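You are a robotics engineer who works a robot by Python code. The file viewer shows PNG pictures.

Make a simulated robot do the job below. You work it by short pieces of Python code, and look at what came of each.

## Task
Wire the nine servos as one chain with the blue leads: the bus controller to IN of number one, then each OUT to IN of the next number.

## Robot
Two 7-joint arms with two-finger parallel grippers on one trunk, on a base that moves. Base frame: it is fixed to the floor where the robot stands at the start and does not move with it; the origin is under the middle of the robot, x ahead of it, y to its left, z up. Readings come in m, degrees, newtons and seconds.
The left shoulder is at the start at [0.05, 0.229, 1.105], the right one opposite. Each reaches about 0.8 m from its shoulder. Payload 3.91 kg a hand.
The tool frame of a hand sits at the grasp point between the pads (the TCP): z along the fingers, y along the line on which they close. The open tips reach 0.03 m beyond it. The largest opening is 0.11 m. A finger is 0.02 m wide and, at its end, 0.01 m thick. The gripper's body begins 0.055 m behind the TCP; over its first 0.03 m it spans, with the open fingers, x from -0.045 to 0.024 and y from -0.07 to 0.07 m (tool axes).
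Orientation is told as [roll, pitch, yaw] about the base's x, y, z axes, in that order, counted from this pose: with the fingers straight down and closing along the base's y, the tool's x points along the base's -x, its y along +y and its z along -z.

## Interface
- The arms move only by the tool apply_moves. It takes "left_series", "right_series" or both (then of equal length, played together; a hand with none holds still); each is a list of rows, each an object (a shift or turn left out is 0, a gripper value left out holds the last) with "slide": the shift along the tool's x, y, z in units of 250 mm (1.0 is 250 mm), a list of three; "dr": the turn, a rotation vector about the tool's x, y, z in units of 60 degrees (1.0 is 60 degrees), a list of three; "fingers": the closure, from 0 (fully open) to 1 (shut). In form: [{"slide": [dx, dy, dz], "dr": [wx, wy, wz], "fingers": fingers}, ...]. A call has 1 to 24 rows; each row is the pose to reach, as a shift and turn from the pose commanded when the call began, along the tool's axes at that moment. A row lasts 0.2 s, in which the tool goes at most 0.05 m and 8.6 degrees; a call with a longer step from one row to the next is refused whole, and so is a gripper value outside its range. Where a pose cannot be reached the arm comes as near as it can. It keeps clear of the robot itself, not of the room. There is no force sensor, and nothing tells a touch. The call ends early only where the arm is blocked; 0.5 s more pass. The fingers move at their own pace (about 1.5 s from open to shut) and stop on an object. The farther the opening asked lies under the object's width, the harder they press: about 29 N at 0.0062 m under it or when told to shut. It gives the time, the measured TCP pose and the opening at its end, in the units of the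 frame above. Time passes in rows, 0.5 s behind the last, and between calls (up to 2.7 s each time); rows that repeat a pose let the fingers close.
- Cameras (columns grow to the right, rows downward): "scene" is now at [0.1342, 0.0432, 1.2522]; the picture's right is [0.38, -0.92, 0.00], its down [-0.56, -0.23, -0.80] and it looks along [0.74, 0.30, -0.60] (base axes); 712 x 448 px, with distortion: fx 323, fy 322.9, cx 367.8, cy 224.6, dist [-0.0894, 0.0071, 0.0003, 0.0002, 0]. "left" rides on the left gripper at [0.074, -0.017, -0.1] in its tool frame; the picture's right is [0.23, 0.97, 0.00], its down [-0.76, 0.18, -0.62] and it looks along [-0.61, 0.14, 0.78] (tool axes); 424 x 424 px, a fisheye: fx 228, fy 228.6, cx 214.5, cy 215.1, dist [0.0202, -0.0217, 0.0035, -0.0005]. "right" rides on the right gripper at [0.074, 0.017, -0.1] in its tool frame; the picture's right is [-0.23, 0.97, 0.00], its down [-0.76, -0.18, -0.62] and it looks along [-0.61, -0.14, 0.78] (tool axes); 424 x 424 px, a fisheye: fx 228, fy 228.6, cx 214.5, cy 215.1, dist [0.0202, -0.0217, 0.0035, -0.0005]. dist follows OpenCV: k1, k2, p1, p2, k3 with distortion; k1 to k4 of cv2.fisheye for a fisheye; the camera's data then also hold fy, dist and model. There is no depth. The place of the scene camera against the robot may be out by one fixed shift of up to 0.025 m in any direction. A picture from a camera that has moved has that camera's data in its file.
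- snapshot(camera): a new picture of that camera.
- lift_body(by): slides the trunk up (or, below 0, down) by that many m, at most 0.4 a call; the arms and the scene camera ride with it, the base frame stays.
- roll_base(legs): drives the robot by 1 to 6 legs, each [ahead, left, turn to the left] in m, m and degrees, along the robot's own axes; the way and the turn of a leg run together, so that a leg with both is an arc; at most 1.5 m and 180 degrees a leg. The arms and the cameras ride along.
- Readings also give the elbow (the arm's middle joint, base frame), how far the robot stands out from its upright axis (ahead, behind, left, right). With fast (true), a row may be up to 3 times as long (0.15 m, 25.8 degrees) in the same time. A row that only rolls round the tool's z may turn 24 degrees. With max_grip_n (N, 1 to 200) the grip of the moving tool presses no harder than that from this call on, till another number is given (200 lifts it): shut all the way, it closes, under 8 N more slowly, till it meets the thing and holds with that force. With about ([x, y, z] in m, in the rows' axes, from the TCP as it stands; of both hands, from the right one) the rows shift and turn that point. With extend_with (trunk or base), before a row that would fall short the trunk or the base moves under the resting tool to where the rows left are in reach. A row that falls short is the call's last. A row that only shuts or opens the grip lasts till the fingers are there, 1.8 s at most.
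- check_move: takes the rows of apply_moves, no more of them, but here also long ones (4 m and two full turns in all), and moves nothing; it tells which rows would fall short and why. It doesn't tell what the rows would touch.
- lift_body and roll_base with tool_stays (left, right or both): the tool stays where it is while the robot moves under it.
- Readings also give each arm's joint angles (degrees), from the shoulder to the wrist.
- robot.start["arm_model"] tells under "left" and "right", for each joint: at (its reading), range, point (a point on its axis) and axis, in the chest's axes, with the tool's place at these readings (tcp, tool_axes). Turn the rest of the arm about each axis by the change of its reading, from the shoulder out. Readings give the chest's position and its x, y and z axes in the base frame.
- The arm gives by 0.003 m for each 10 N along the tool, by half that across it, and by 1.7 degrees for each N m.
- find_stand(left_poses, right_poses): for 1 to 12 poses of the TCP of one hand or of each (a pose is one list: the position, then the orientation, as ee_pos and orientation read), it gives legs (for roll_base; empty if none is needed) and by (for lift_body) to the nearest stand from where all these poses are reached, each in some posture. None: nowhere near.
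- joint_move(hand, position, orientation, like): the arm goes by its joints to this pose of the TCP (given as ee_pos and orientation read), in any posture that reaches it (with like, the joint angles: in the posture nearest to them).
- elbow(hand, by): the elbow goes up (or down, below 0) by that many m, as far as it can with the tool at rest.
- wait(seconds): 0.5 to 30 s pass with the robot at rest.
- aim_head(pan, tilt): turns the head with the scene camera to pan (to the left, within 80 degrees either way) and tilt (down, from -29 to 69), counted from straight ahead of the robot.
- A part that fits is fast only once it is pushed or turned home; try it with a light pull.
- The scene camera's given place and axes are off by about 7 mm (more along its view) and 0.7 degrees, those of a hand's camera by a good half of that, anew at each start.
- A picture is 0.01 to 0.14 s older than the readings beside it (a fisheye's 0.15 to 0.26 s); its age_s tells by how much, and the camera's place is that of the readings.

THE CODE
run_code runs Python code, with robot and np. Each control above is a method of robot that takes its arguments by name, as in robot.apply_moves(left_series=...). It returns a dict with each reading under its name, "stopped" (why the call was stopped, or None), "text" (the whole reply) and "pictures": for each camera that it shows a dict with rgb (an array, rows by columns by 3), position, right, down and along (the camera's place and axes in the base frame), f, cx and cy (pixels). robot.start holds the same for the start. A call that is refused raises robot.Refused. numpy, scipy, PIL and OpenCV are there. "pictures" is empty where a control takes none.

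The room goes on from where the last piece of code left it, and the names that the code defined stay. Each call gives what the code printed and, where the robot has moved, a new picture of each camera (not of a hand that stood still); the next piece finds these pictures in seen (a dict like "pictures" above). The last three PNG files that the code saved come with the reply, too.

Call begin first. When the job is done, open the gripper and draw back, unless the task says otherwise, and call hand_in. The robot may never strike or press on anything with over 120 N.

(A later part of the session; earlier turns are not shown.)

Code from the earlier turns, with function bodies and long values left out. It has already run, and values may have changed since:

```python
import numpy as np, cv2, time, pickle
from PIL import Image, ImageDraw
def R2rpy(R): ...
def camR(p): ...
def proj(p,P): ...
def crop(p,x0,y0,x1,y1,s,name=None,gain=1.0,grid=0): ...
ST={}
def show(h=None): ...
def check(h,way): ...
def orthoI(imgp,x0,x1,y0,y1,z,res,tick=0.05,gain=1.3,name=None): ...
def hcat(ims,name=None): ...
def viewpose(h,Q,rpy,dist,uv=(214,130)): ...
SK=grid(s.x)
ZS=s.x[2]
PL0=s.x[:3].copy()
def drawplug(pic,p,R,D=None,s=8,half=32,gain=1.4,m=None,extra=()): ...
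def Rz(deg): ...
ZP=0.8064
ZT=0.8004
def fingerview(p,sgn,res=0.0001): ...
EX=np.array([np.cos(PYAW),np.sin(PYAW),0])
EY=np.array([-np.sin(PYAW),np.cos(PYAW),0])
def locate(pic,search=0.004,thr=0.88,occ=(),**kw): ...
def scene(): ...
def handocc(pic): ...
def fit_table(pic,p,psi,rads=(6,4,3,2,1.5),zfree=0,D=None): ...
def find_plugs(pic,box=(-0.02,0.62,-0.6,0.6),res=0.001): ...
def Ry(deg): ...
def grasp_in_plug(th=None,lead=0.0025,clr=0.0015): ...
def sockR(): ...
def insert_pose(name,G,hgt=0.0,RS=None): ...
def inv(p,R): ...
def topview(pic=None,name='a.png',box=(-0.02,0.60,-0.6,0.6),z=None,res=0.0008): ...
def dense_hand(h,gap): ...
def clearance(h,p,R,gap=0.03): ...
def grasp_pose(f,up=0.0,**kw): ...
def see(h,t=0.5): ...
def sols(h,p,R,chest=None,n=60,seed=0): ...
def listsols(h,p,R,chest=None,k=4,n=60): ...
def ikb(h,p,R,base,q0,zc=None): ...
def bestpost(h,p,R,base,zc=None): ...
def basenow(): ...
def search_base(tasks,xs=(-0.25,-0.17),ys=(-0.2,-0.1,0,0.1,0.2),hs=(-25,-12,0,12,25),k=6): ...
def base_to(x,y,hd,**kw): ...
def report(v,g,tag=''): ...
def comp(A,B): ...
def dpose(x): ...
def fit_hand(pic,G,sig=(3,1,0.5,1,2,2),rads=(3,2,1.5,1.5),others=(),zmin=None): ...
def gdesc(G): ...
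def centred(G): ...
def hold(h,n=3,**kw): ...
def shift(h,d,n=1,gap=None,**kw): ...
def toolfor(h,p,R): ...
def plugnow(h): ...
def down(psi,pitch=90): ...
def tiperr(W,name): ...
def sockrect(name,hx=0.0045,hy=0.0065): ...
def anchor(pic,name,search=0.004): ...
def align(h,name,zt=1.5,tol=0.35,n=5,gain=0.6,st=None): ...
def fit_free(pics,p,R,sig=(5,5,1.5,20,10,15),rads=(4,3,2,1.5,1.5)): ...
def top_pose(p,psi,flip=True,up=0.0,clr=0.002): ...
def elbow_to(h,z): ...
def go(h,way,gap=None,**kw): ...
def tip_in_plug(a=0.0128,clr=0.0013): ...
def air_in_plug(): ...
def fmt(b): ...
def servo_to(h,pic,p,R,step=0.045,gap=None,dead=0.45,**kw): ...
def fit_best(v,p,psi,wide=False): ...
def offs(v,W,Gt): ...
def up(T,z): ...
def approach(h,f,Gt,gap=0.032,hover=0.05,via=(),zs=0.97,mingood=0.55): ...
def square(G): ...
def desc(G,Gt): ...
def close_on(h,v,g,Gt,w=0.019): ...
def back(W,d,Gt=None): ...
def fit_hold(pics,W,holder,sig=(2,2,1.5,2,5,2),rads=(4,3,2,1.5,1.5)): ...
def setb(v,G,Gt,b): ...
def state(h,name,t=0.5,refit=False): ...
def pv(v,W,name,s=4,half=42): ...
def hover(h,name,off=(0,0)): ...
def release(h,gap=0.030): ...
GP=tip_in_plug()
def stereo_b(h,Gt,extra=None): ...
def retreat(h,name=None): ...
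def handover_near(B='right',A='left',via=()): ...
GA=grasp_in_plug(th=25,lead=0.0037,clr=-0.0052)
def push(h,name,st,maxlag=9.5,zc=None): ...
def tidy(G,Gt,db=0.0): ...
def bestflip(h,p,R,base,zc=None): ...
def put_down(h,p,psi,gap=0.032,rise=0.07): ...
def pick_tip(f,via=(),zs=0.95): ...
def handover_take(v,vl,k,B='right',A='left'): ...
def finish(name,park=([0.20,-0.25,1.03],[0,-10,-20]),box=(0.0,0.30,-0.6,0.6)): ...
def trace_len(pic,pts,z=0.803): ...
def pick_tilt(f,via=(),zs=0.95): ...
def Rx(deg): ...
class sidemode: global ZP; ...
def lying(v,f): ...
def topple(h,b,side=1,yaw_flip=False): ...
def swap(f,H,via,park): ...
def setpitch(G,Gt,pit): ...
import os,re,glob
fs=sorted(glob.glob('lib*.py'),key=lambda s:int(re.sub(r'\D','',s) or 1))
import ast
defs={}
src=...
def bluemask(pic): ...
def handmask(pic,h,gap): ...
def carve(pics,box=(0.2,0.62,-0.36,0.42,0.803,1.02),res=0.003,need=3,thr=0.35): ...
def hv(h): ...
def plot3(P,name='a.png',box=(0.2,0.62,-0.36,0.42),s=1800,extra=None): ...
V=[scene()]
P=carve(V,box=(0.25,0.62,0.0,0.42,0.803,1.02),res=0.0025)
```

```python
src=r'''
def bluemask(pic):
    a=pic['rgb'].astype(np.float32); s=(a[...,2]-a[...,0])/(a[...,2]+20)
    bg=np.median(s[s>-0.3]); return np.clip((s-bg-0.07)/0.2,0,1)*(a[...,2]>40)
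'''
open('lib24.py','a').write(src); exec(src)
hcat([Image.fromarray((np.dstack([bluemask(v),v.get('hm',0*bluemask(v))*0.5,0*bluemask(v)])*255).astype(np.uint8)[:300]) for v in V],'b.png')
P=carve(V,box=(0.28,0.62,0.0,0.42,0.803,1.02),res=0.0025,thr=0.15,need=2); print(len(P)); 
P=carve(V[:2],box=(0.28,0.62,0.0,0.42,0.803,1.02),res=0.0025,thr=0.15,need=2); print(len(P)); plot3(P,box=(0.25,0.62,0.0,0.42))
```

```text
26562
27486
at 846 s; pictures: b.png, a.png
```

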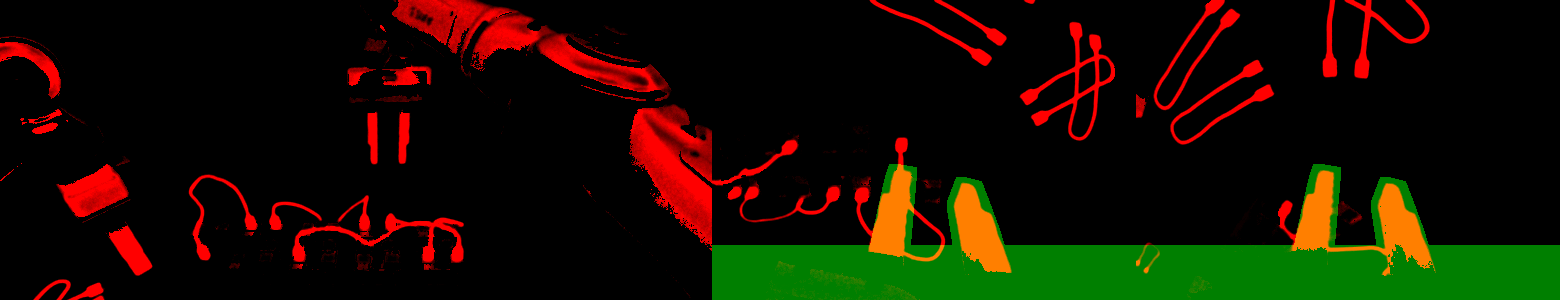

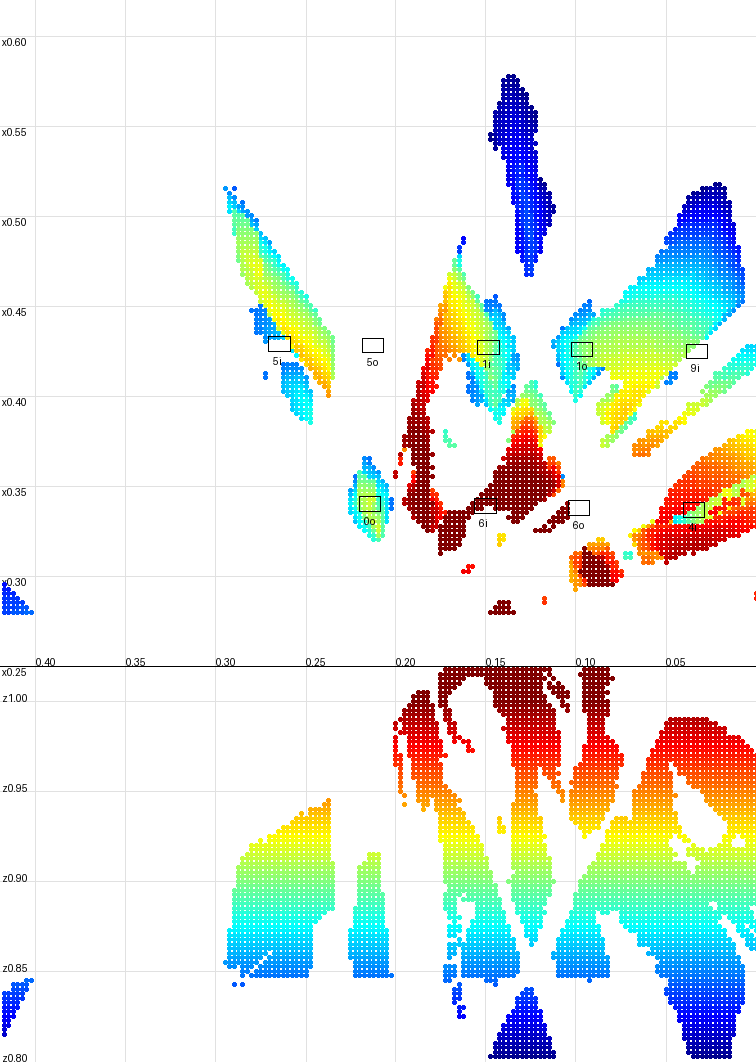

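```python
src=r'''
from scipy.interpolate import CubicSpline
from scipy.optimize import least_squares
from scipy import ndimage as ndi
def ridge_dt(pic):
    if 'dt' in pic: return pic['dt']
    a=pic['rgb'].astype(np.float32); s=(a[...,2]-a[...,0]); s=cv2.resize(s,None,fx=2,fy=2,interpolation=cv2.INTER_CUBIC); g=lambda o:ndi.gaussian_filter(s,2.4,order=o)
    xx,yy,xy=g((0,2)),g((2,0)),g((1,1)); lam=(xx+yy)/2-np.sqrt(((xx-yy)/2)**2+xy**2); th=0.5*np.arctan2(2*xy,xx-yy)+np.pi/2
    S=g((0,0)); Y,X=np.mgrid[:s.shape[0],:s.shape[1]].astype(np.float32); c,sn=np.cos(th).astype(np.float32),np.sin(th).astype(np.float32)
    r=(S>=cv2.remap(S,X+c,Y+sn,1))&(S>=cv2.remap(S,X-c,Y-sn,1))&(lam<-0.7)&(cv2.resize(bluemask(pic).astype(np.float32),None,fx=2,fy=2)>0.3)
    pic['dt']=ndi.distance_transform_edt(~r)/2; return pic['dt']
def curve(C,n=60):
    C=np.asarray(C); return CubicSpline(np.linspace(0,1,len(C)),C,bc_type='natural')(np.linspace(0,1,n))
def resamp(C,n):
    c=curve(C,200) if len(C)>2 else np.asarray(C); s=np.r_[0,np.cumsum(np.linalg.norm(np.diff(c,axis=0),axis=1))]; t=np.linspace(0,s[-1],n)
    return np.c_[[np.interp(t,s,c[:,i]) for i in range(3)]].T
def visible(p,g):
    H,W=p['rgb'].shape[:2]; uv=proj(p,g); d=g-p['position']; ins=(uv[:,0]>1)&(uv[:,0]<W-2)&(uv[:,1]>1)&(uv[:,1]<H-2)&(d@camR(p)[:,2]/np.linalg.norm(d,axis=1)>0.45)
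    if 'hm' in p: ins&=~p['hm'][np.clip(uv[:,1],0,H-1).astype(int),np.clip(uv[:,0],0,W-1).astype(int)]
    t=np.clip((ZS-g[:,2])/np.maximum(p['position'][2]-g[:,2],1e-3),0,1); q=g-d*t[:,None]; l=np.c_[(q-PL0)@EX,(q-PL0)@EY]; l0=np.c_[(g-PL0)@EX,(g-PL0)@EY]
    return ins&~((g[:,2]<ZS)&(np.minimum(l[:,0],l0[:,0])<0.112)&(np.maximum(l[:,0],l0[:,0])>-0.04)&(np.minimum(np.abs(l[:,1]),np.abs(l0[:,1]))<0.28))
def fit_cable(pics,init,n=13,L=None,name='b.png',draw=True):
    C=resamp(init,n); a,b=C[0].copy(),C[-1].copy()
    for sc,sm in ((6,1.5),(3,0.6),(1.5,0.25),(1,0.15)):
        vis=[visible(p,curve(C)) for p in pics]
        def res(x):
            K=np.r_[[a],x.reshape(-1,3),[b]]; c=curve(K); o=[]
            for p,m in zip(pics,vis):
                uv=proj(p,c[m]) if m.any() else np.zeros((0,2)); d=ndi.map_coordinates(ridge_dt(p),[uv[:,1]*2+.5,uv[:,0]*2+.5],order=1,mode='nearest'); o.append(sc*np.sqrt(np.log1p((d/sc)**2)+1e-6))
            seg=np.linalg.norm(np.diff(K,axis=0),axis=1); o+= [(seg-seg.mean())*300,np.diff(K,2,axis=0).ravel()*200*sm,np.minimum(c[:,2]-ZT-0.002,0)*1000]
            if L: o.append([(np.linalg.norm(np.diff(c,axis=0),axis=1).sum()-L)*300])
            return np.concatenate(o)
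        x=least_squares(res,C[1:-1].ravel(),x_scale=0.01,diff_step=None,max_nfev=40).x; C=np.r_[[a],x.reshape(-1,3),[b]]
    c=curve(C); print('len',round(np.linalg.norm(np.diff(c,axis=0),axis=1).sum(),3)); print(np.round(C,3).tolist())
    if draw:
        ims=[]
        for p in pics:
            uv=proj(p,c); H,W=p['rgb'].shape[:2]; lo=np.clip(uv.min(0)-20,0,[W-30,H-30]).astype(int); hi=np.clip(uv.max(0)+20,30,[W,H]).astype(int); s=420/max(hi-lo)
            I=crop(p,lo[0],lo[1],hi[0],hi[1],s,gain=1.4); d=ImageDraw.Draw(I)
            for u in (uv-lo+.5)*s: d.ellipse([u[0]-1,u[1]-1,u[0]+1,u[1]+1],fill='yellow')
            ims.append(I)
        hcat(ims,name)
    return C
def ptop(k): return SK[k]+[0,0,0.034]
'''
open('lib25.py','w').write(src); exec(src)
C1=fit_cable(V,[ptop('0o'),(0.37,0.22,0.91),(0.43,0.25,0.91),(0.49,0.29,0.90),(0.52,0.25,0.90),(0.48,0.19,0.91),(0.44,0.16,0.905),ptop('1i')],L=0.38)
```

```text
len 0.381
[[0.34, 0.214, 0.88], [0.356, 0.217, 0.905], [0.39, 0.22, 0.906], [0.419, 0.236, 0.909], [0.444, 0.257, 0.907], [0.467, 0.278, 0.905], [0.496, 0.281, 0.91], [0.503, 0.255, 0.924], [0.491, 0.227, 0.928], [0.475, 0.2, 0.929], [0.458, 0.176, 0.923], [0.438, 0.156, 0.909], [0.427, 0.149, 0.88]]
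at 846 s; pictures: b.png
```

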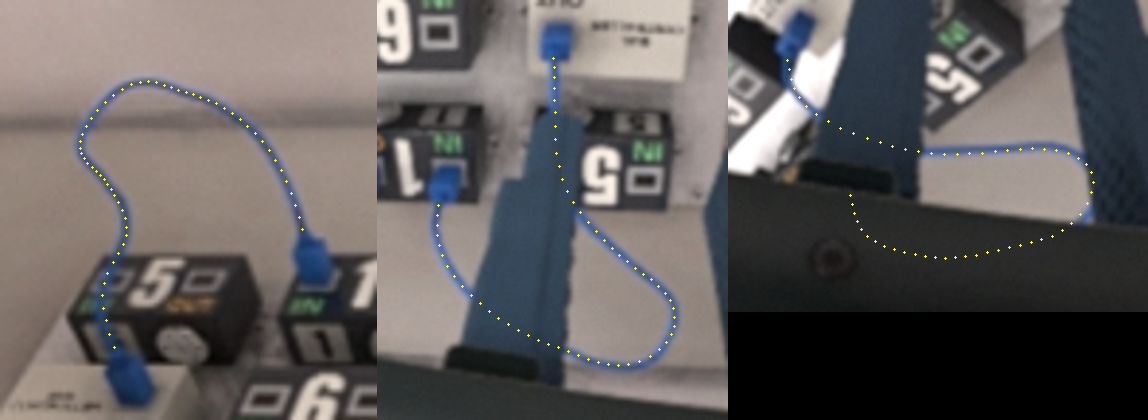

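```python
go('left',[([0.18,0.20,1.03],[0,0,-40])])
base_to(-0.21,0.10,0)
s=scene(); F=find_plugs(s,box=(0.0,0.3,0.0,0.6))
for f in F: print(f['p'],round(f['psi'],1),round(f['good'],2))
show()
f=min(F,key=lambda f:np.linalg.norm(f['p'][:2]-[0.2125,0.336]))
print(fmt(bestflip('left',*comp((np.array([f['p'][0],f['p'][1],ZP]),Rz(f['psi'])),GP),basenow())), R2rpy(comp((f['p'],Rz(f['psi'])),GP)[1]))
for H in ([0.195,0.07,0.90],[0.20,0.10,0.90]):
    W=(np.array(H),down(122,25)); print(H,fmt(bestflip('left',*comp(W,GP),basenow())),fmt(bestpost('right',*comp(W,GA),basenow())))
print(fmt(bestpost('right',*comp((SK['4o'],sockR()),GA),basenow())))
orthoI(s,0.0,0.5,-0.1,0.6,ZP,0.0007,name='a.png')
```

```text
base [-0.2109  0.098   0.3546] 1.1392
[0.2977 0.4313 0.8064] 307.0 0.94
[0.2659 0.4039 0.8064] 313.8 0.96
[0.2129 0.3359 0.8064] 61.7 0.85
[0.1757 0.3556 0.8064] 62.5 0.88
[0.1091 0.5257 0.8064] 196.5 0.7
[0.1036 0.4807 0.8064] 194.0 0.68
[0.0871 0.3997 0.8064] 81.6 0.81
[0.0455 0.406  0.8064] 81.4 0.88
left p [0.183  0.3919 1.0303] rpy [ -0.4  -0.1 -39.7] gap 0.0317 q [  99.1   66.5  -85.3  115.1   99.3 -100.     9.5] elb [-0.02  0.61  1.16]
right p [ 0.2195 -0.0542  1.0506] rpy [  0.   -9.6 -10. ] gap 0.0298 q [105.9  42.9 -90.2 112.9 -84.6  93.7 -99.6] elb [ 0.07 -0.32  1.2 ]
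(38, [87, 53, -109, 106, 82, -70, -64]) [   0.        0.     -118.3171]
[0.195, 0.07, 0.9] (27, [79, 28, -88, 117, 66, -70, 33]) (37, [69, 35, -74, 94, -70, 78, -68])
[0.2, 0.1, 0.9] (25, [94, 32, -105, 119, 73, -56, 34]) (37, [70, 30, -74, 91, -71, 78, -67])
(43, [84, 33, -98, 98, -121, 72, -106])
at 850 s; pictures: scene, right, left, a.png
```

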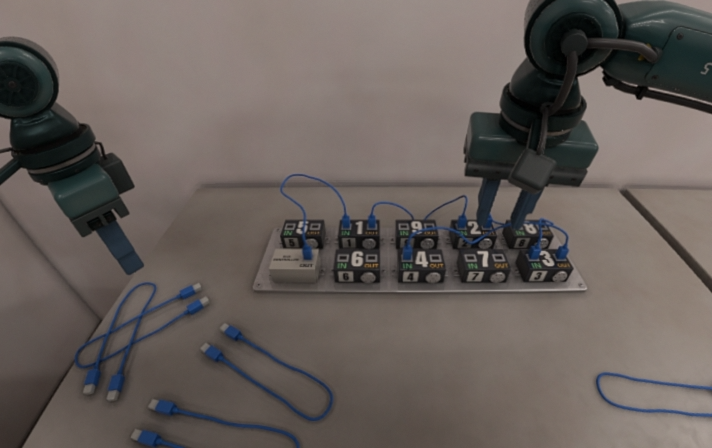

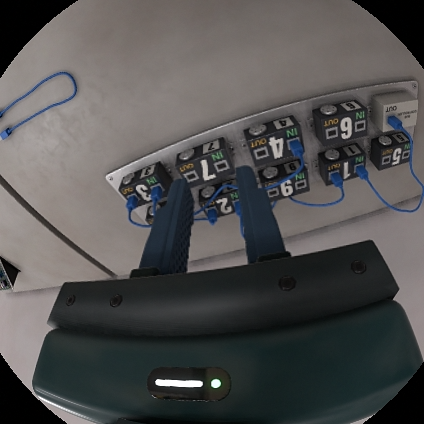

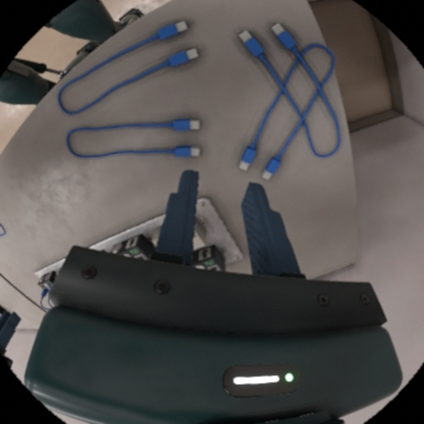

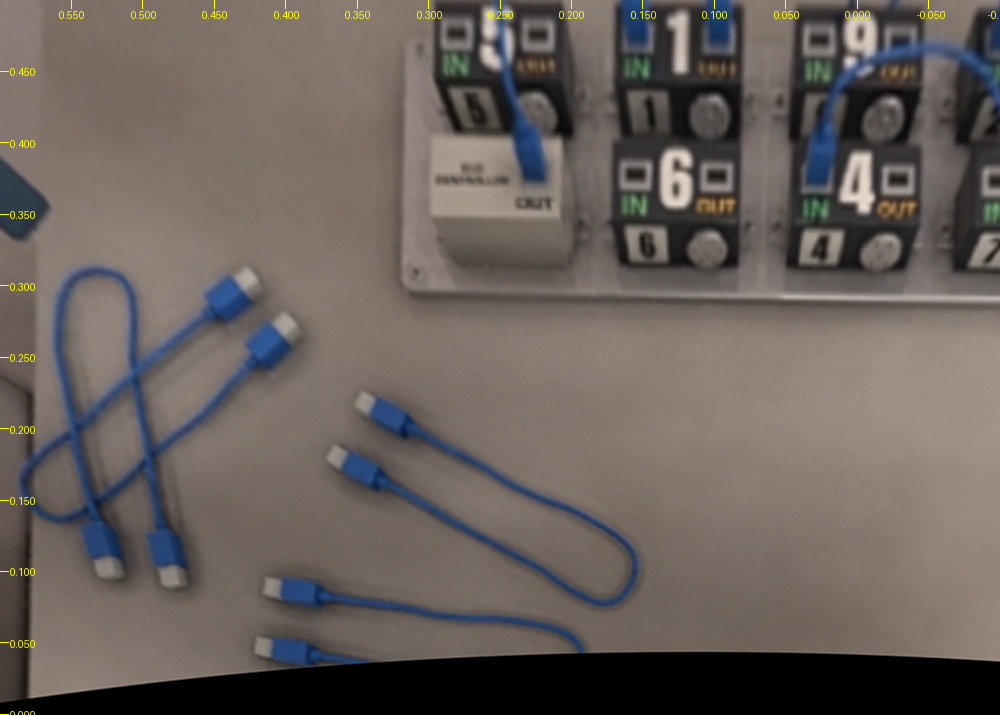

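```python
go('right',[([0.20,-0.17,1.03],[0,-10,-10])])
print(swap(f,[([0.20,0.10,0.90],down(122,25))],(),([0.16,0.36,1.03],[0,0,-60])))
show()
```

```text
posture (38, [87, 53, -109, 106, 82, -70, -64])
hover 2 [0.2115 0.3352 0.8064] 62.2 0.66
 at 0.014 0 [0.2111 0.3345 0.8064] 62.4 0.6 [ 0.4  1.6 15.9  0.1  0.1 -0.2]
 at 0.0 0 [0.2117 0.3346 0.8064] 62.2 0.57 [-0.5 -0.6  0.6  0.1  0.   0.1]
closed gap 0.0106 in hand [-0.69 -0.21 -0.37  0.01 -0.5  -0.03] 0.55
 hand-over [ 2.19  0.43  0.62 -0.19  1.51 -0.02] 1.0 [-26.9  -2.1  44.7   0.   -1.6  -0.1]
 hand-over [2.31 0.26 0.49 0.25 0.88 0.27] 1.0 [-8.4  0.1 18.8 -0.3  0.7  0. ]
 hand-over [ 2.73  0.89 -0.54  2.27  0.23  0.85] 0.93 [-0.8  0.6  0.9 -2.1  0.8 -0.7]
 hand-over [ 2.67  0.89 -0.38  2.39  0.09  1.24] 0.93 [-0.7  0.8  0.9 -2.2  0.9 -1.1]
prior [ 0.88  0.   -0.35  0.   -0.95  0.  ]
mono [ 0.62  0.13 -0.33  0.02 -0.99  0.14] 0.4
with left [ 1.17 -0.39 -1.11 -0.1   0.09 -0.68] 0.33
set [ 0.04 -0.05  0.37 -0.02 -0.71 -0.04] 0.49019607843137253
True
left p [0.1597 0.3604 1.0298] rpy [ -0.1  -0.2 -59.6] gap 0.0314 q [  91.5   64.1  -75.6  121.7   99.1 -102.8   -1.3] elb [-0.01  0.6   1.15]
right p [0.2148 0.0807 0.9246] rpy [ -0.5  39.  -58.5] gap 0.0138 q [ 84.2  30.7 -94.1  90.7 -58.2  67.  -70.8] elb [ 0.12 -0.27  1.12]
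at 880 s; pictures: scene, right, left, a.png
```

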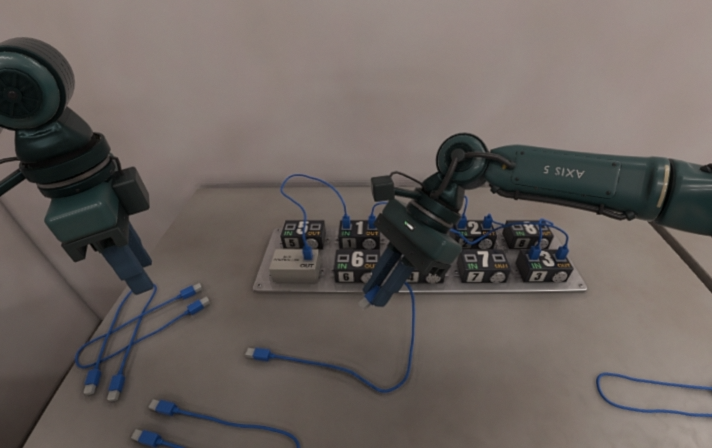

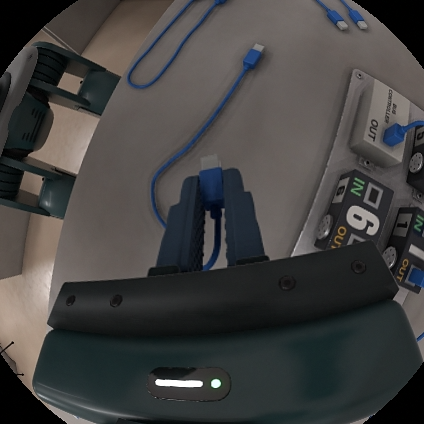

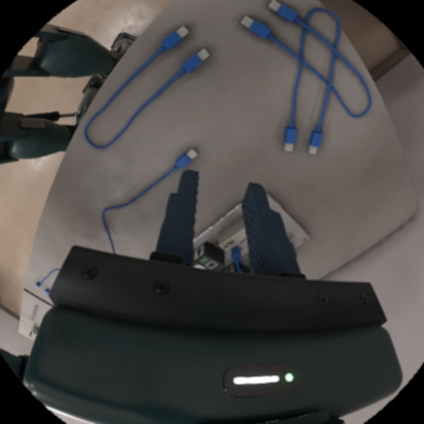

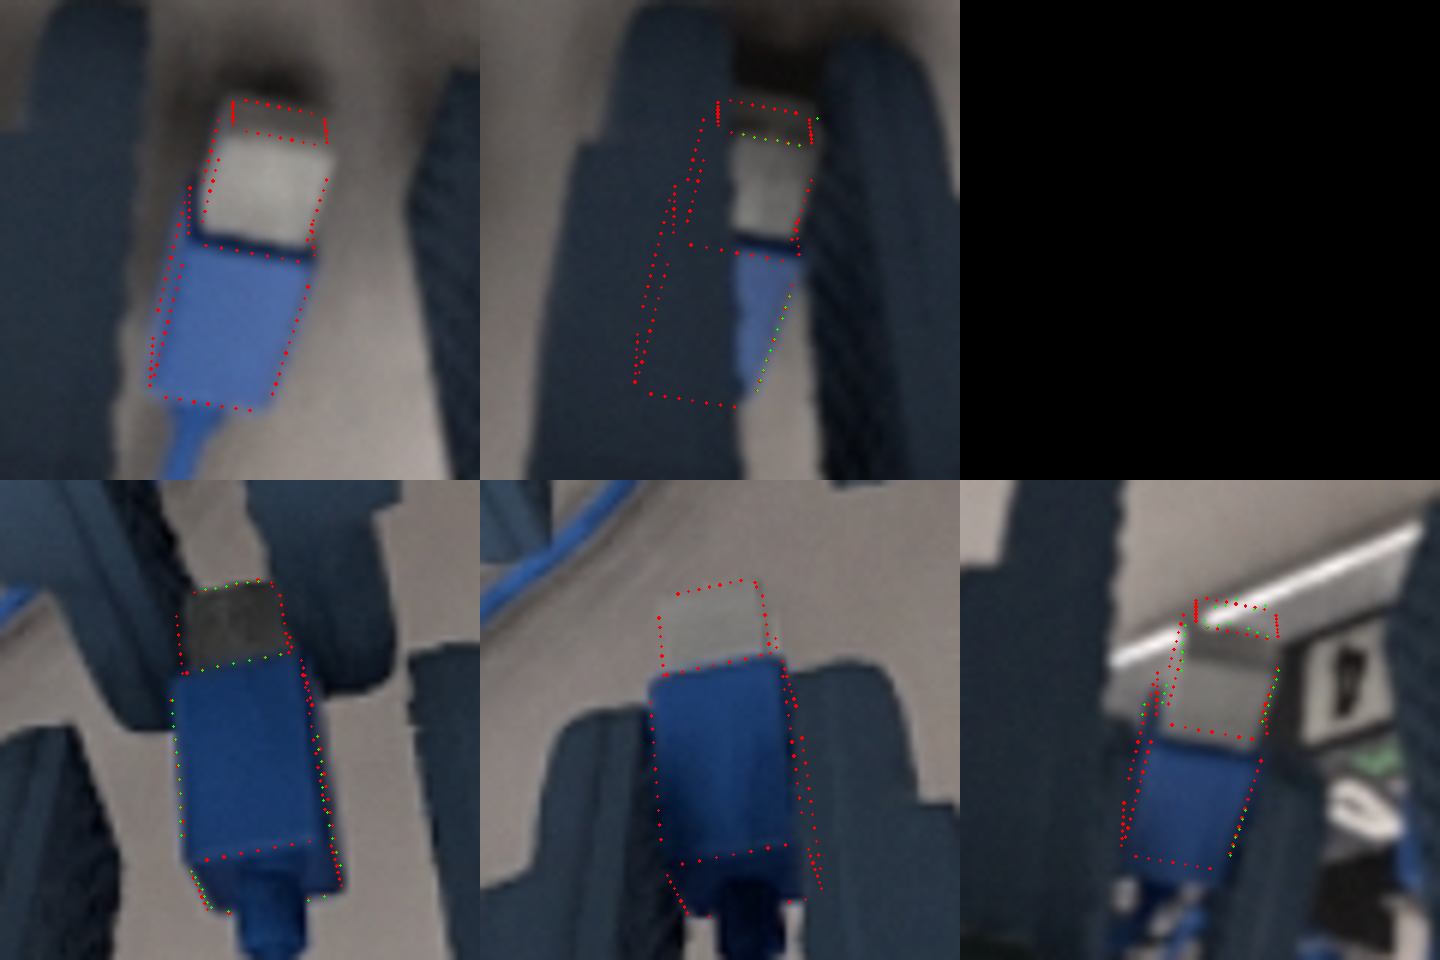

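```python
T=lambda p,R:toolfor('right',p,R)
ok=go('right',[T([0.22,0.05,0.92],down(140,65)),T([0.27,0.0,0.915],down(179)),T(SK['4o']-EX*0.02+[0,0,0.05],sockR()),T(SK['4o']+[0,0,0.045],sockR())],step=0.03)
print(ok); v,W,e=state('right','4o',refit=True); hcat([pv(v,W,'4o'),crop(v,110,70,330,290,3,gain=1.4)],'a.png'); show()
```

```text
True
  loc 30 tip [-0.44 -0.24 30.66] [0.04 0.11 0.3 ] gap 0.0138  slip 0.06 good 0.69
left p [0.1598 0.3602 1.0297] rpy [  0.    0.  -59.5] gap 0.0314 q [  91.7   63.9  -75.6  121.6   99.2 -103.1   -1.1] elb [-0.01  0.6   1.15]
right p [ 0.3247 -0.0177  0.9242] rpy [  0.1 -25.6  -0.8] gap 0.0138 q [ 102.3   30.8 -113.7  100.8 -108.9   63.5 -101.9] elb [ 0.11 -0.27  1.19]
at 886 s; pictures: scene, right, a.png
```

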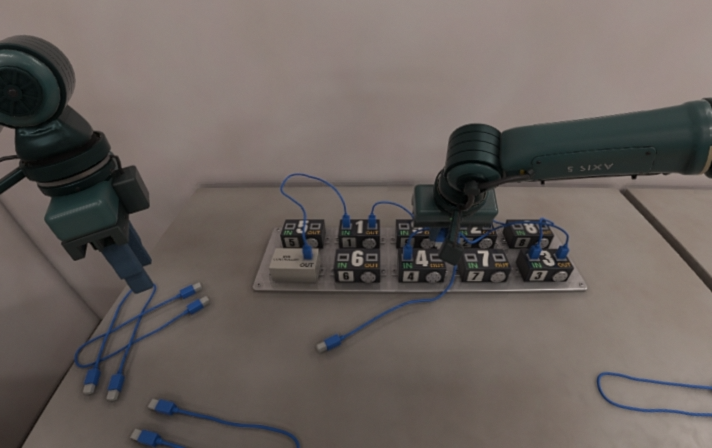

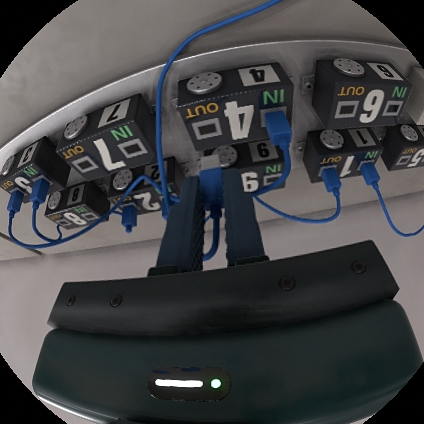

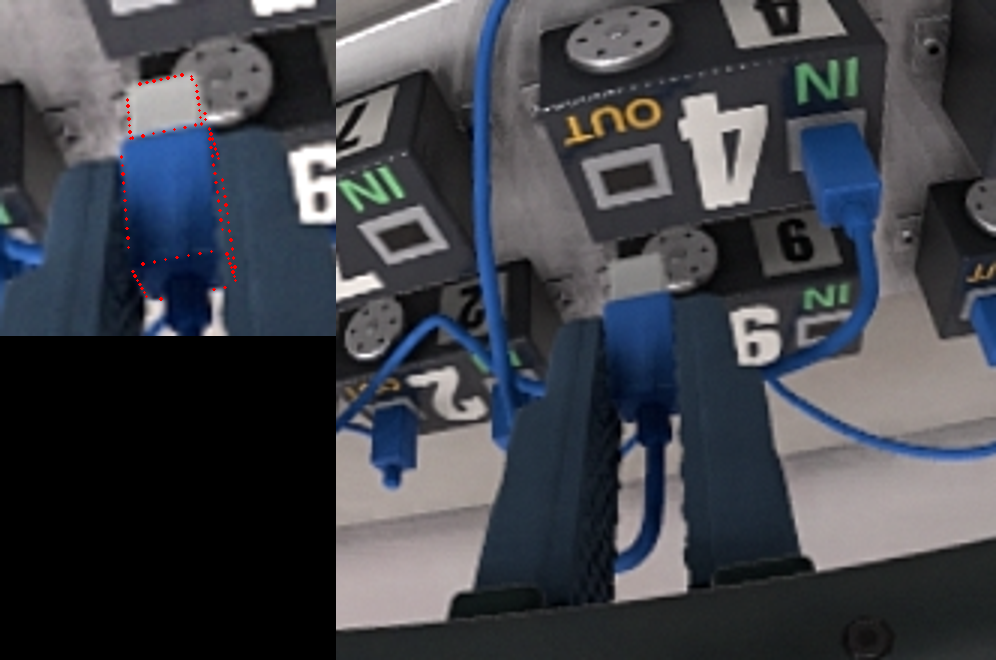

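```python
finish('4o',park=([0.20,-0.15,1.03],[0,-10,-10]),box=(0.0,0.3,-0.2,0.6))
show()
```

```text
loc 29 tip [ 0.5   0.91 13.22] [0.04 0.1  0.3 ] gap 0.0139  slip 0.09 good 0.65
  loc 24 tip [-0.74 -0.26  2.1 ] [0.06 0.12 0.29] gap 0.0139  slip 0.04 good 0.71
  loc 23 tip [0.31 0.8  2.1 ] [0.05 0.09 0.29] gap 0.0138 
  loc 23 tip [ 0.29 -0.3   2.05] [0.05 0.11 0.28] gap 0.0138 
  loc 23 tip [ 0.89 -0.05 -3.74] [ 0.03 -0.21  0.31] gap 0.0138  slip -0.08 good 0.67
  loc 23 tip [ 0.94 -0.03 -7.29] [ 0.04 -0.34  0.26] gap 0.0138  slip -0.08 good 0.62
  loc 23 tip [ 0.94  0.07 -9.22] [-0.01 -0.57  0.23] gap 0.0139  slip -0.05 good 0.67
  loc 23 tip [  0.94   0.07 -12.56] [ 0.01 -0.45  0.24] gap 0.0139  slip -0.04 good 0.57
  loc 23 tip [  0.98   0.06 -13.45] [-0.02 -0.56  0.26] gap 0.0139  slip 0.28 good 0.53
  loc 23 tip [  0.98   0.07 -13.51] [-0.06 -0.79  0.26] gap 0.0139  slip 0.06 good 0.53
lag 7.7 depth -13.57 home True
  loc 23 tip [  0.83   0.05 -13.45] [0.06 0.2  0.33] gap 0.0139  slip -0.05 good 0.42
holds under a light pull True
4o seated True
[0.298  0.431  0.8064] 307.6 0.99
[0.2658 0.4037 0.8064] 313.4 0.95
[0.1971 0.1596 0.8064] 122.3 0.57
[0.1094 0.5258 0.8064] 196.8 0.69
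[0.1037 0.4808 0.8064] 193.6 0.62
[0.0871 0.3998 0.8064] 81.7 0.82
[0.0454 0.4061 0.8064] 81.7 0.91
left p [0.1582 0.3611 1.031 ] rpy [  0.    0.  -59.5] gap 0.0314 q [  90.9   64.2  -76.1  121.9   98.2 -102.1   -1.3] elb [-0.01  0.6   1.15]
right p [ 0.1987 -0.1482  1.0314] rpy [  0.1  -9.8 -10.1] gap 0.0296 q [ 117.4   60.5 -107.6  121.1  -84.7   85.2 -110.8] elb [-0.   -0.39  1.22]
at 907 s; pictures: scene, right, a.png, b.png
```

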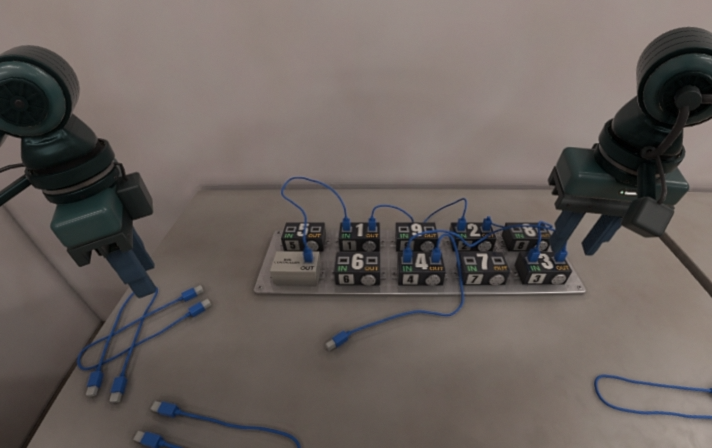

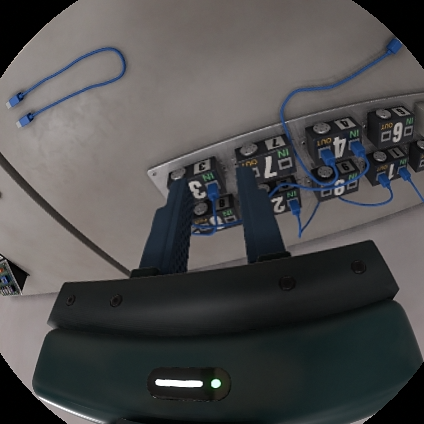

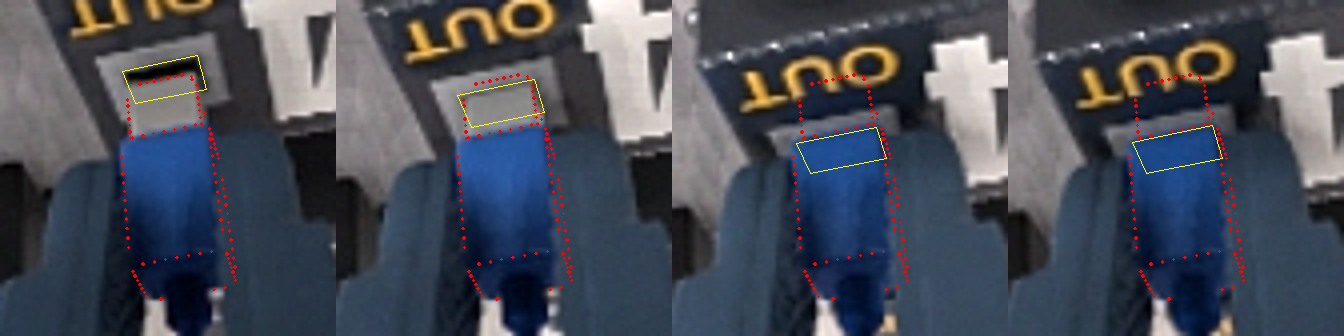

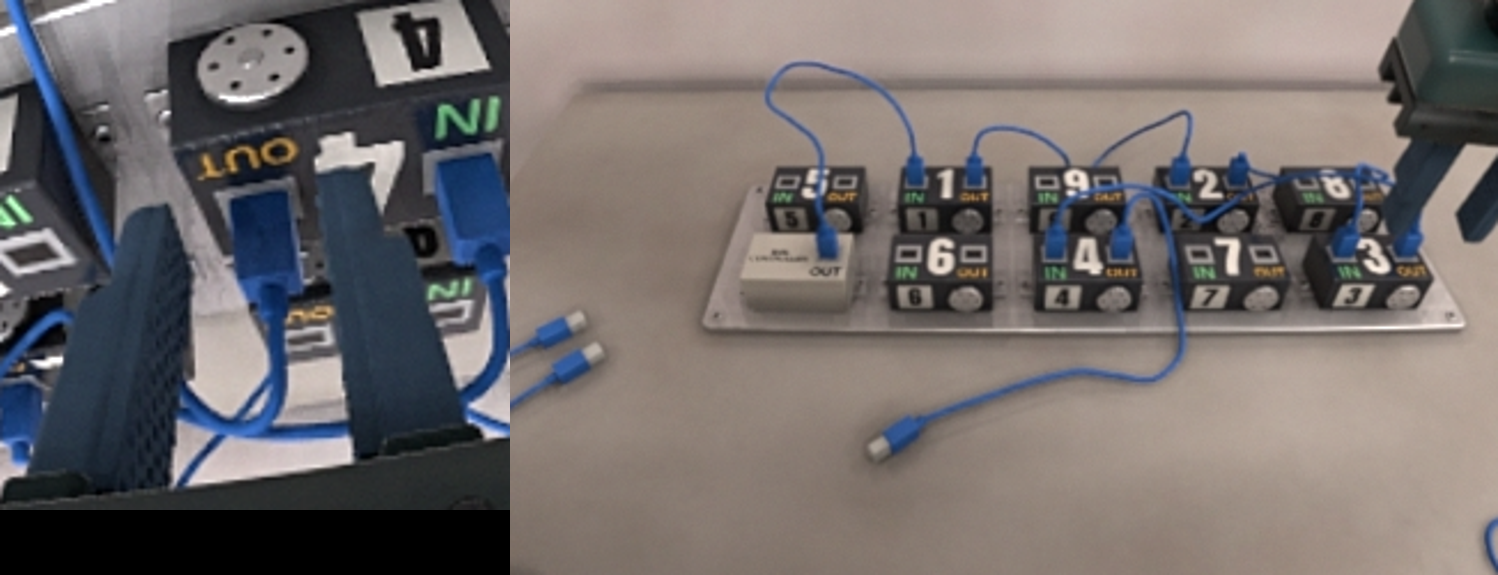

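```python
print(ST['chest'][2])
s=scene(); F=find_plugs(s,box=(0.1,0.3,0.0,0.3)); f=F[0]; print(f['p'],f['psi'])
for b in ([-0.2,0.18,0],[-0.18,0.22,0],[-0.16,0.22,0],[-0.18,0.25,0],[-0.2,0.2,10],[-0.18,0.2,10]):
    b=np.array(b,float); W=(np.array([0.2,0.16,0.90]),down(122,25))
    print(b,fmt(bestflip('left',*comp((f['p'],Rz(f['psi'])),GP),b,1.13)),fmt(bestflip('left',*comp(W,GP),b,1.13))[0],fmt(bestpost('right',*comp(W,GA),b,1.13))[0],[fmt(bestpost('right',*comp((SK['5i']+[0,0,dz],sockR()),GA),b,1.13)) for dz in (0,0.08)])
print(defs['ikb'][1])
```

```text
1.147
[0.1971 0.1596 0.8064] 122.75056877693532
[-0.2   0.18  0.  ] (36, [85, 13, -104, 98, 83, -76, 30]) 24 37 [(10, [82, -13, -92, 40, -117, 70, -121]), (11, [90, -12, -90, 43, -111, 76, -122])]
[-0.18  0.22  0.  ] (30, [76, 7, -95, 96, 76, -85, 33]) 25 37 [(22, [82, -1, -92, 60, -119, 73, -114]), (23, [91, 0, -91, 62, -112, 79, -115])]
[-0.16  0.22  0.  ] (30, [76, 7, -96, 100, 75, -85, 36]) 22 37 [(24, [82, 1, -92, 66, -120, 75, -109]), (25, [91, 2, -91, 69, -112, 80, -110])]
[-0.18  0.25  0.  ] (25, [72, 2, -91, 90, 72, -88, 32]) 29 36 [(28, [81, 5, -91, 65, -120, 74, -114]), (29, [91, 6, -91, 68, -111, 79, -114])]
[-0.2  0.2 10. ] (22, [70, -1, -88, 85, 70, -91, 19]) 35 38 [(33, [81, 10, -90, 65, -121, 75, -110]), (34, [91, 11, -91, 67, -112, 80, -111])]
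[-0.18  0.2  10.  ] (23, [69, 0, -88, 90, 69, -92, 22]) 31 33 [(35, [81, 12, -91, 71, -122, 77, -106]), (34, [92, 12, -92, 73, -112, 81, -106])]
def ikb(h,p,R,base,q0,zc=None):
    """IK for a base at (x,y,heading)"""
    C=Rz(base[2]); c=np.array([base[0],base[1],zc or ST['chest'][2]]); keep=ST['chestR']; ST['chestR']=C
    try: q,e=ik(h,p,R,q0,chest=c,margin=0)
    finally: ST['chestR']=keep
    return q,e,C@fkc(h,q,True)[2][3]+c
at 907 s; pictures: none, as the robot has not moved
```

```python
go('left',[([0.16,0.26,1.03],[0,0,-60])])
base_to(-0.18,0.22,0)
Tp=comp((f['p'],Rz(f['psi'])),GP)
if go('left',[(np.r_[Tp[0][:2],0.98],Tp[1]),up(Tp,0.05)],gap=0.032):
    v=see('left'); a,b=lying(v,f)
show()
```

```text
base [-0.181   0.2186  0.3546] 1.1457
flat [0.1954 0.1574 0.8064] 130.6 0.42 | side [0.1947 0.1588 0.8077] 126.6 0.51
left p [0.1894 0.1704 0.8795] rpy [ -0.4  -0.2 -57.3] gap 0.0314 q [ 79.5   7.3 -93.2  97.6  79.1 -86.5  33.3] elb [0.17 0.47 1.09]
right p [ 0.2313 -0.0266  1.0293] rpy [  0.1  -9.8 -10.1] gap 0.0296 q [ 117.2   60.3 -107.7  121.1  -84.8   85.  -110.6] elb [ 0.03 -0.27  1.22]
at 913 s; pictures: scene, right, left, c.png
```

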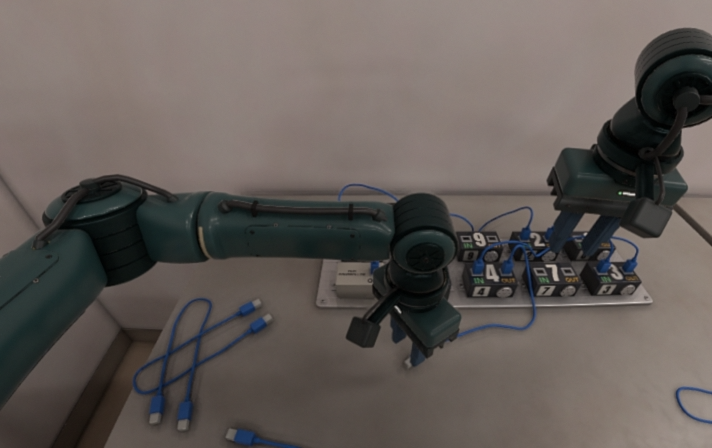

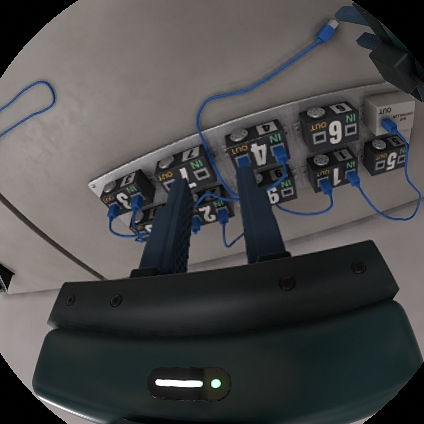

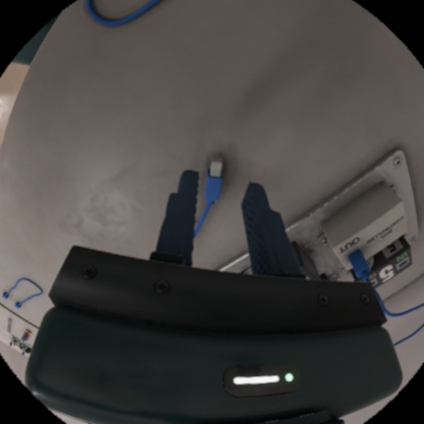

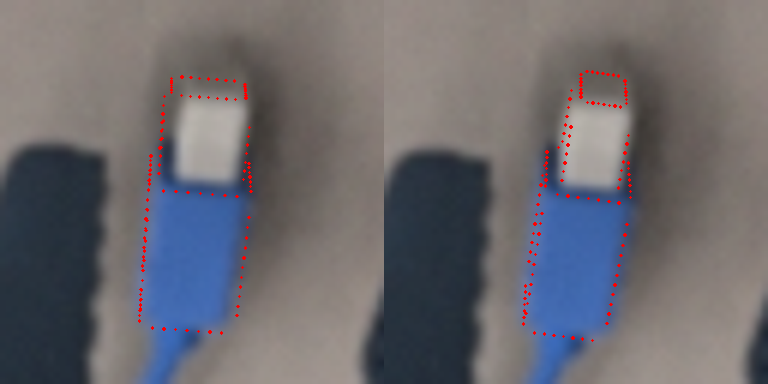

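```python
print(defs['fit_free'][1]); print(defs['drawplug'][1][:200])
vl=see('left')
p,R=viewpose('right',[0.2,0.15,ZP],[0,0,75],0.2); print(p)
p,R=viewpose('right',[0.2,0.15,ZP],[0,-10,60],0.24,uv=(250,100)); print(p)
print(check('right',[(p,R)]))
hcat([crop(vl,180,140,250,230,7,gain=1.5),crop(seen['right'],295,5,355,65,9,gain=1.5)],'a.png')
```

```text
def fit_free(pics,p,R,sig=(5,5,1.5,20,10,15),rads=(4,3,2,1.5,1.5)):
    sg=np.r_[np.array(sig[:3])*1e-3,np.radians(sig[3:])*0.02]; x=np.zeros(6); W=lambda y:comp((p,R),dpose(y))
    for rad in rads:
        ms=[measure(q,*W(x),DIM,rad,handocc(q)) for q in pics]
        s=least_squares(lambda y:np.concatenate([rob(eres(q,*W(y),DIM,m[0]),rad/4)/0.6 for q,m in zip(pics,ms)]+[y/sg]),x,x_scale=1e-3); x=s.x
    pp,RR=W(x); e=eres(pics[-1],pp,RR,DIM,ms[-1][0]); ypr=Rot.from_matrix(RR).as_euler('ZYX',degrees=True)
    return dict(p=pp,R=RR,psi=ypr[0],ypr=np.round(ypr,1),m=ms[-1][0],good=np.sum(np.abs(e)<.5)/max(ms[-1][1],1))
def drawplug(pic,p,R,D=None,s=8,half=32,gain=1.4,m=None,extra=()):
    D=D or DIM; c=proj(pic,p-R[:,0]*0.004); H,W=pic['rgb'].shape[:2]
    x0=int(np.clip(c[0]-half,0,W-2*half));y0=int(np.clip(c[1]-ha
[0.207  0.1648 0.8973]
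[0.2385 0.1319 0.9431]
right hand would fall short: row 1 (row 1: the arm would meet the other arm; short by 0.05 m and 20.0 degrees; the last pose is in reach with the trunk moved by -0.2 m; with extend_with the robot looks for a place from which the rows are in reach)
at 913 s; pictures: scene, a.png
```

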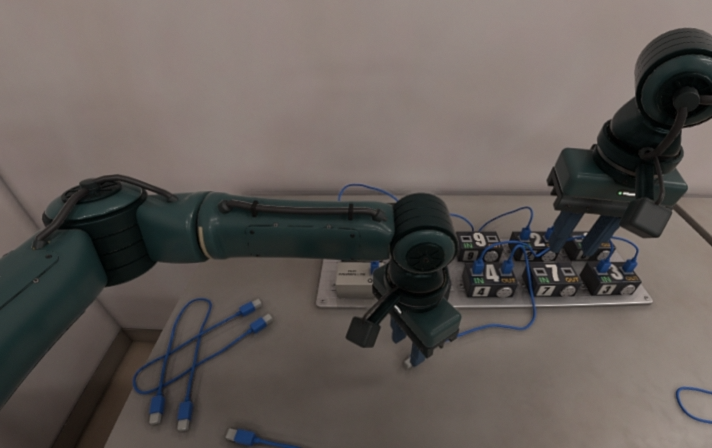

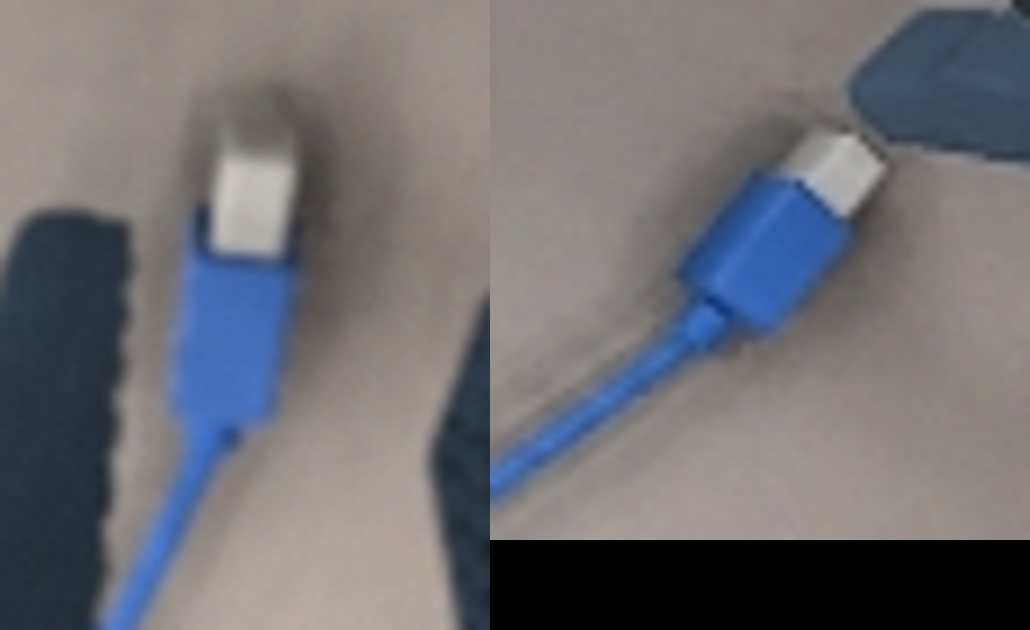

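```python
vr=see('right'); print(vl['loc'],vr['loc'])
out=[]
for roll in (0,30,60,90,120,150):
    z=ZT+0.0075*abs(np.sin(np.radians(roll)))+0.006*abs(np.cos(np.radians(roll)))
    k=fit_free([vr,vl],np.array([0.1947,0.1588,z]),Rz(126)@Rx(roll),sig=(5,5,1.5,20,10,15)); out.append(k); print(roll,k['p'],k['ypr'],round(k['good'],2))
k=max(out,key=lambda k:k['good'])
hcat([drawplug(vl,k['p'],k['R']),drawplug(vr,k['p'],k['R'])],'a.png')
```

```text
2 27
0 [0.1945 0.1586 0.8085] [131.5  -4.3  -3.6] 0.46
30 [0.1945 0.159  0.8087] [132.1  -5.2 -10.5] 0.48
60 [0.1966 0.159  0.8094] [117.8   5.   62.1] 0.27
90 [0.195  0.1585 0.809 ] [126.7   4.1  90.5] 0.53
120 [0.195  0.1584 0.809 ] [126.7   4.1  90.5] 0.53
150 [0.1945 0.1577 0.8109] [125.4   6.4 166.2] 0.38
at 914 s; pictures: scene, a.png
```

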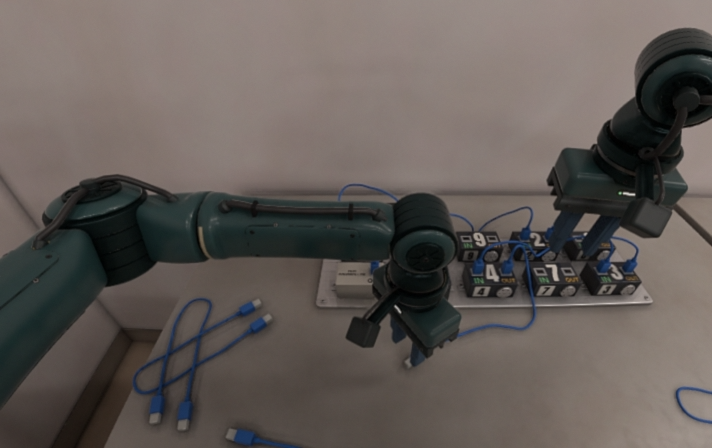

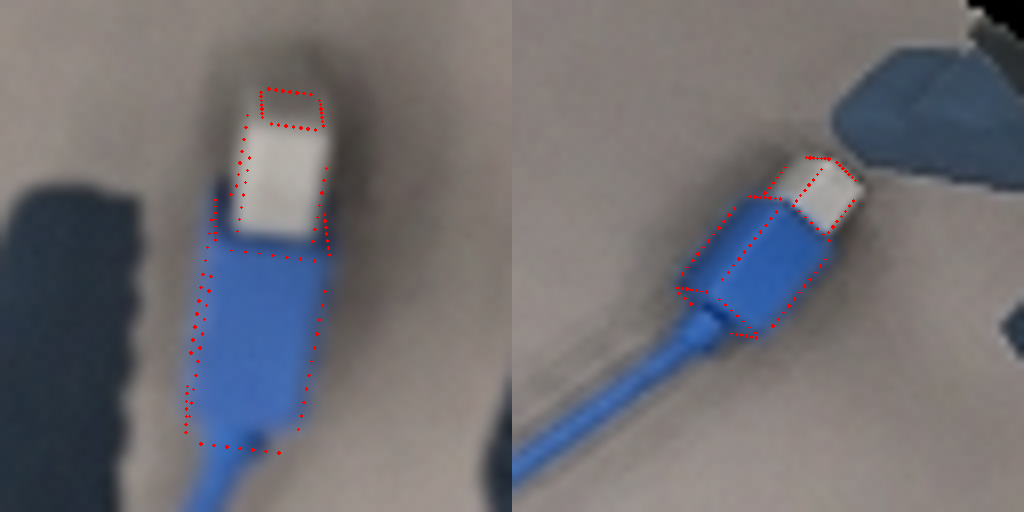

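```python
import dis,io,contextlib
o=io.StringIO()
with contextlib.redirect_stdout(o): dis.dis(topple)
L=[' '.join(l.split()[-2:]) if '(' in l else l.split()[-2] if len(l.split())>1 else '' for l in o.getvalue().split('\n')]
print(' '.join(re.findall(r'\(([^()]*)\)\s*$',l)[0] if re.findall(r'\(([^()]*)\)\s*$',l) else ('|'+l.split()[-2] if 'JUMP' in l else '') for l in o.getvalue().split('\n'))[:2500])
```

```text
R c d    b 'R'  None None  1   side * d b 'p'  b 'R'  None None  0   0.0115 * - c np degrees + NULL|self np arctan2 + NULL|self d 1  d 0    yaw_flip  to L1 0 to L2 180 + yaw rpy2R + NULL 0 0 yaw   R  R c d  <code object <lambda> at 0x7f5c96f76fb0, file "code97", line 5>  closure T  go + NULL h, T  -0.006 0.06  T  -0.006 0.025   0.002    to L3 None  see + NULL h  v servo_to + NULL h, v  T  -0.003 0.0115   INTRINSIC_LIST_TO_TUPLE 'step' 0.006     see + NULL h  v print + NULL 'start' v 'Tp'  T  -0.003 0.0115  0  - 1000.0 *      s z     to L6  s, z rel + NULL v 'Tp'  v 'TR'  T  s, z  0  v 'TR'    to L5   rows s z  upd + NULL robot apply_moves    h '_series' + rows      grip + NULL h 0.08   None      z s         np r_ c d 0.0158 s - * - None 2  ZT z + FT +   R
at 914 s; pictures: none, as the robot has not moved
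```

```python
b=dict(p=np.array([0.195,0.1586,0.808]),R=Rz(126.7),psi=126.7)
topple('left',b,side=-1)
f=dict(p=b['p']-b['R'][:,1]*0.0135,psi=126.7); f['p'][2]=ZP
Tp=comp((f['p'],Rz(f['psi'])),GP)
if go('left',[up(Tp,0.05)],gap=0.032):
    v=see('left'); a,b=lying(v,f)
show()
```

```text
start [ 0.3798 -0.6057  0.0501]
flat [0.2065 0.1601 0.8064] 122.7 0.44 | side [0.2059 0.1615 0.8077] 118.1 0.65
left p [0.1978 0.1749 0.8788] rpy [ -0.3  -0.2 -53.6] gap 0.0322 q [ 79.7   8.2 -93.4  96.7  79.4 -86.1  35.3] elb [0.17 0.47 1.09]
right p [ 0.2313 -0.0267  1.0293] rpy [  0.1  -9.8 -10.1] gap 0.0296 q [ 117.2   60.3 -107.7  121.1  -84.9   85.  -110.5] elb [ 0.03 -0.27  1.22]
at 927 s; pictures: scene, left, c.png
```

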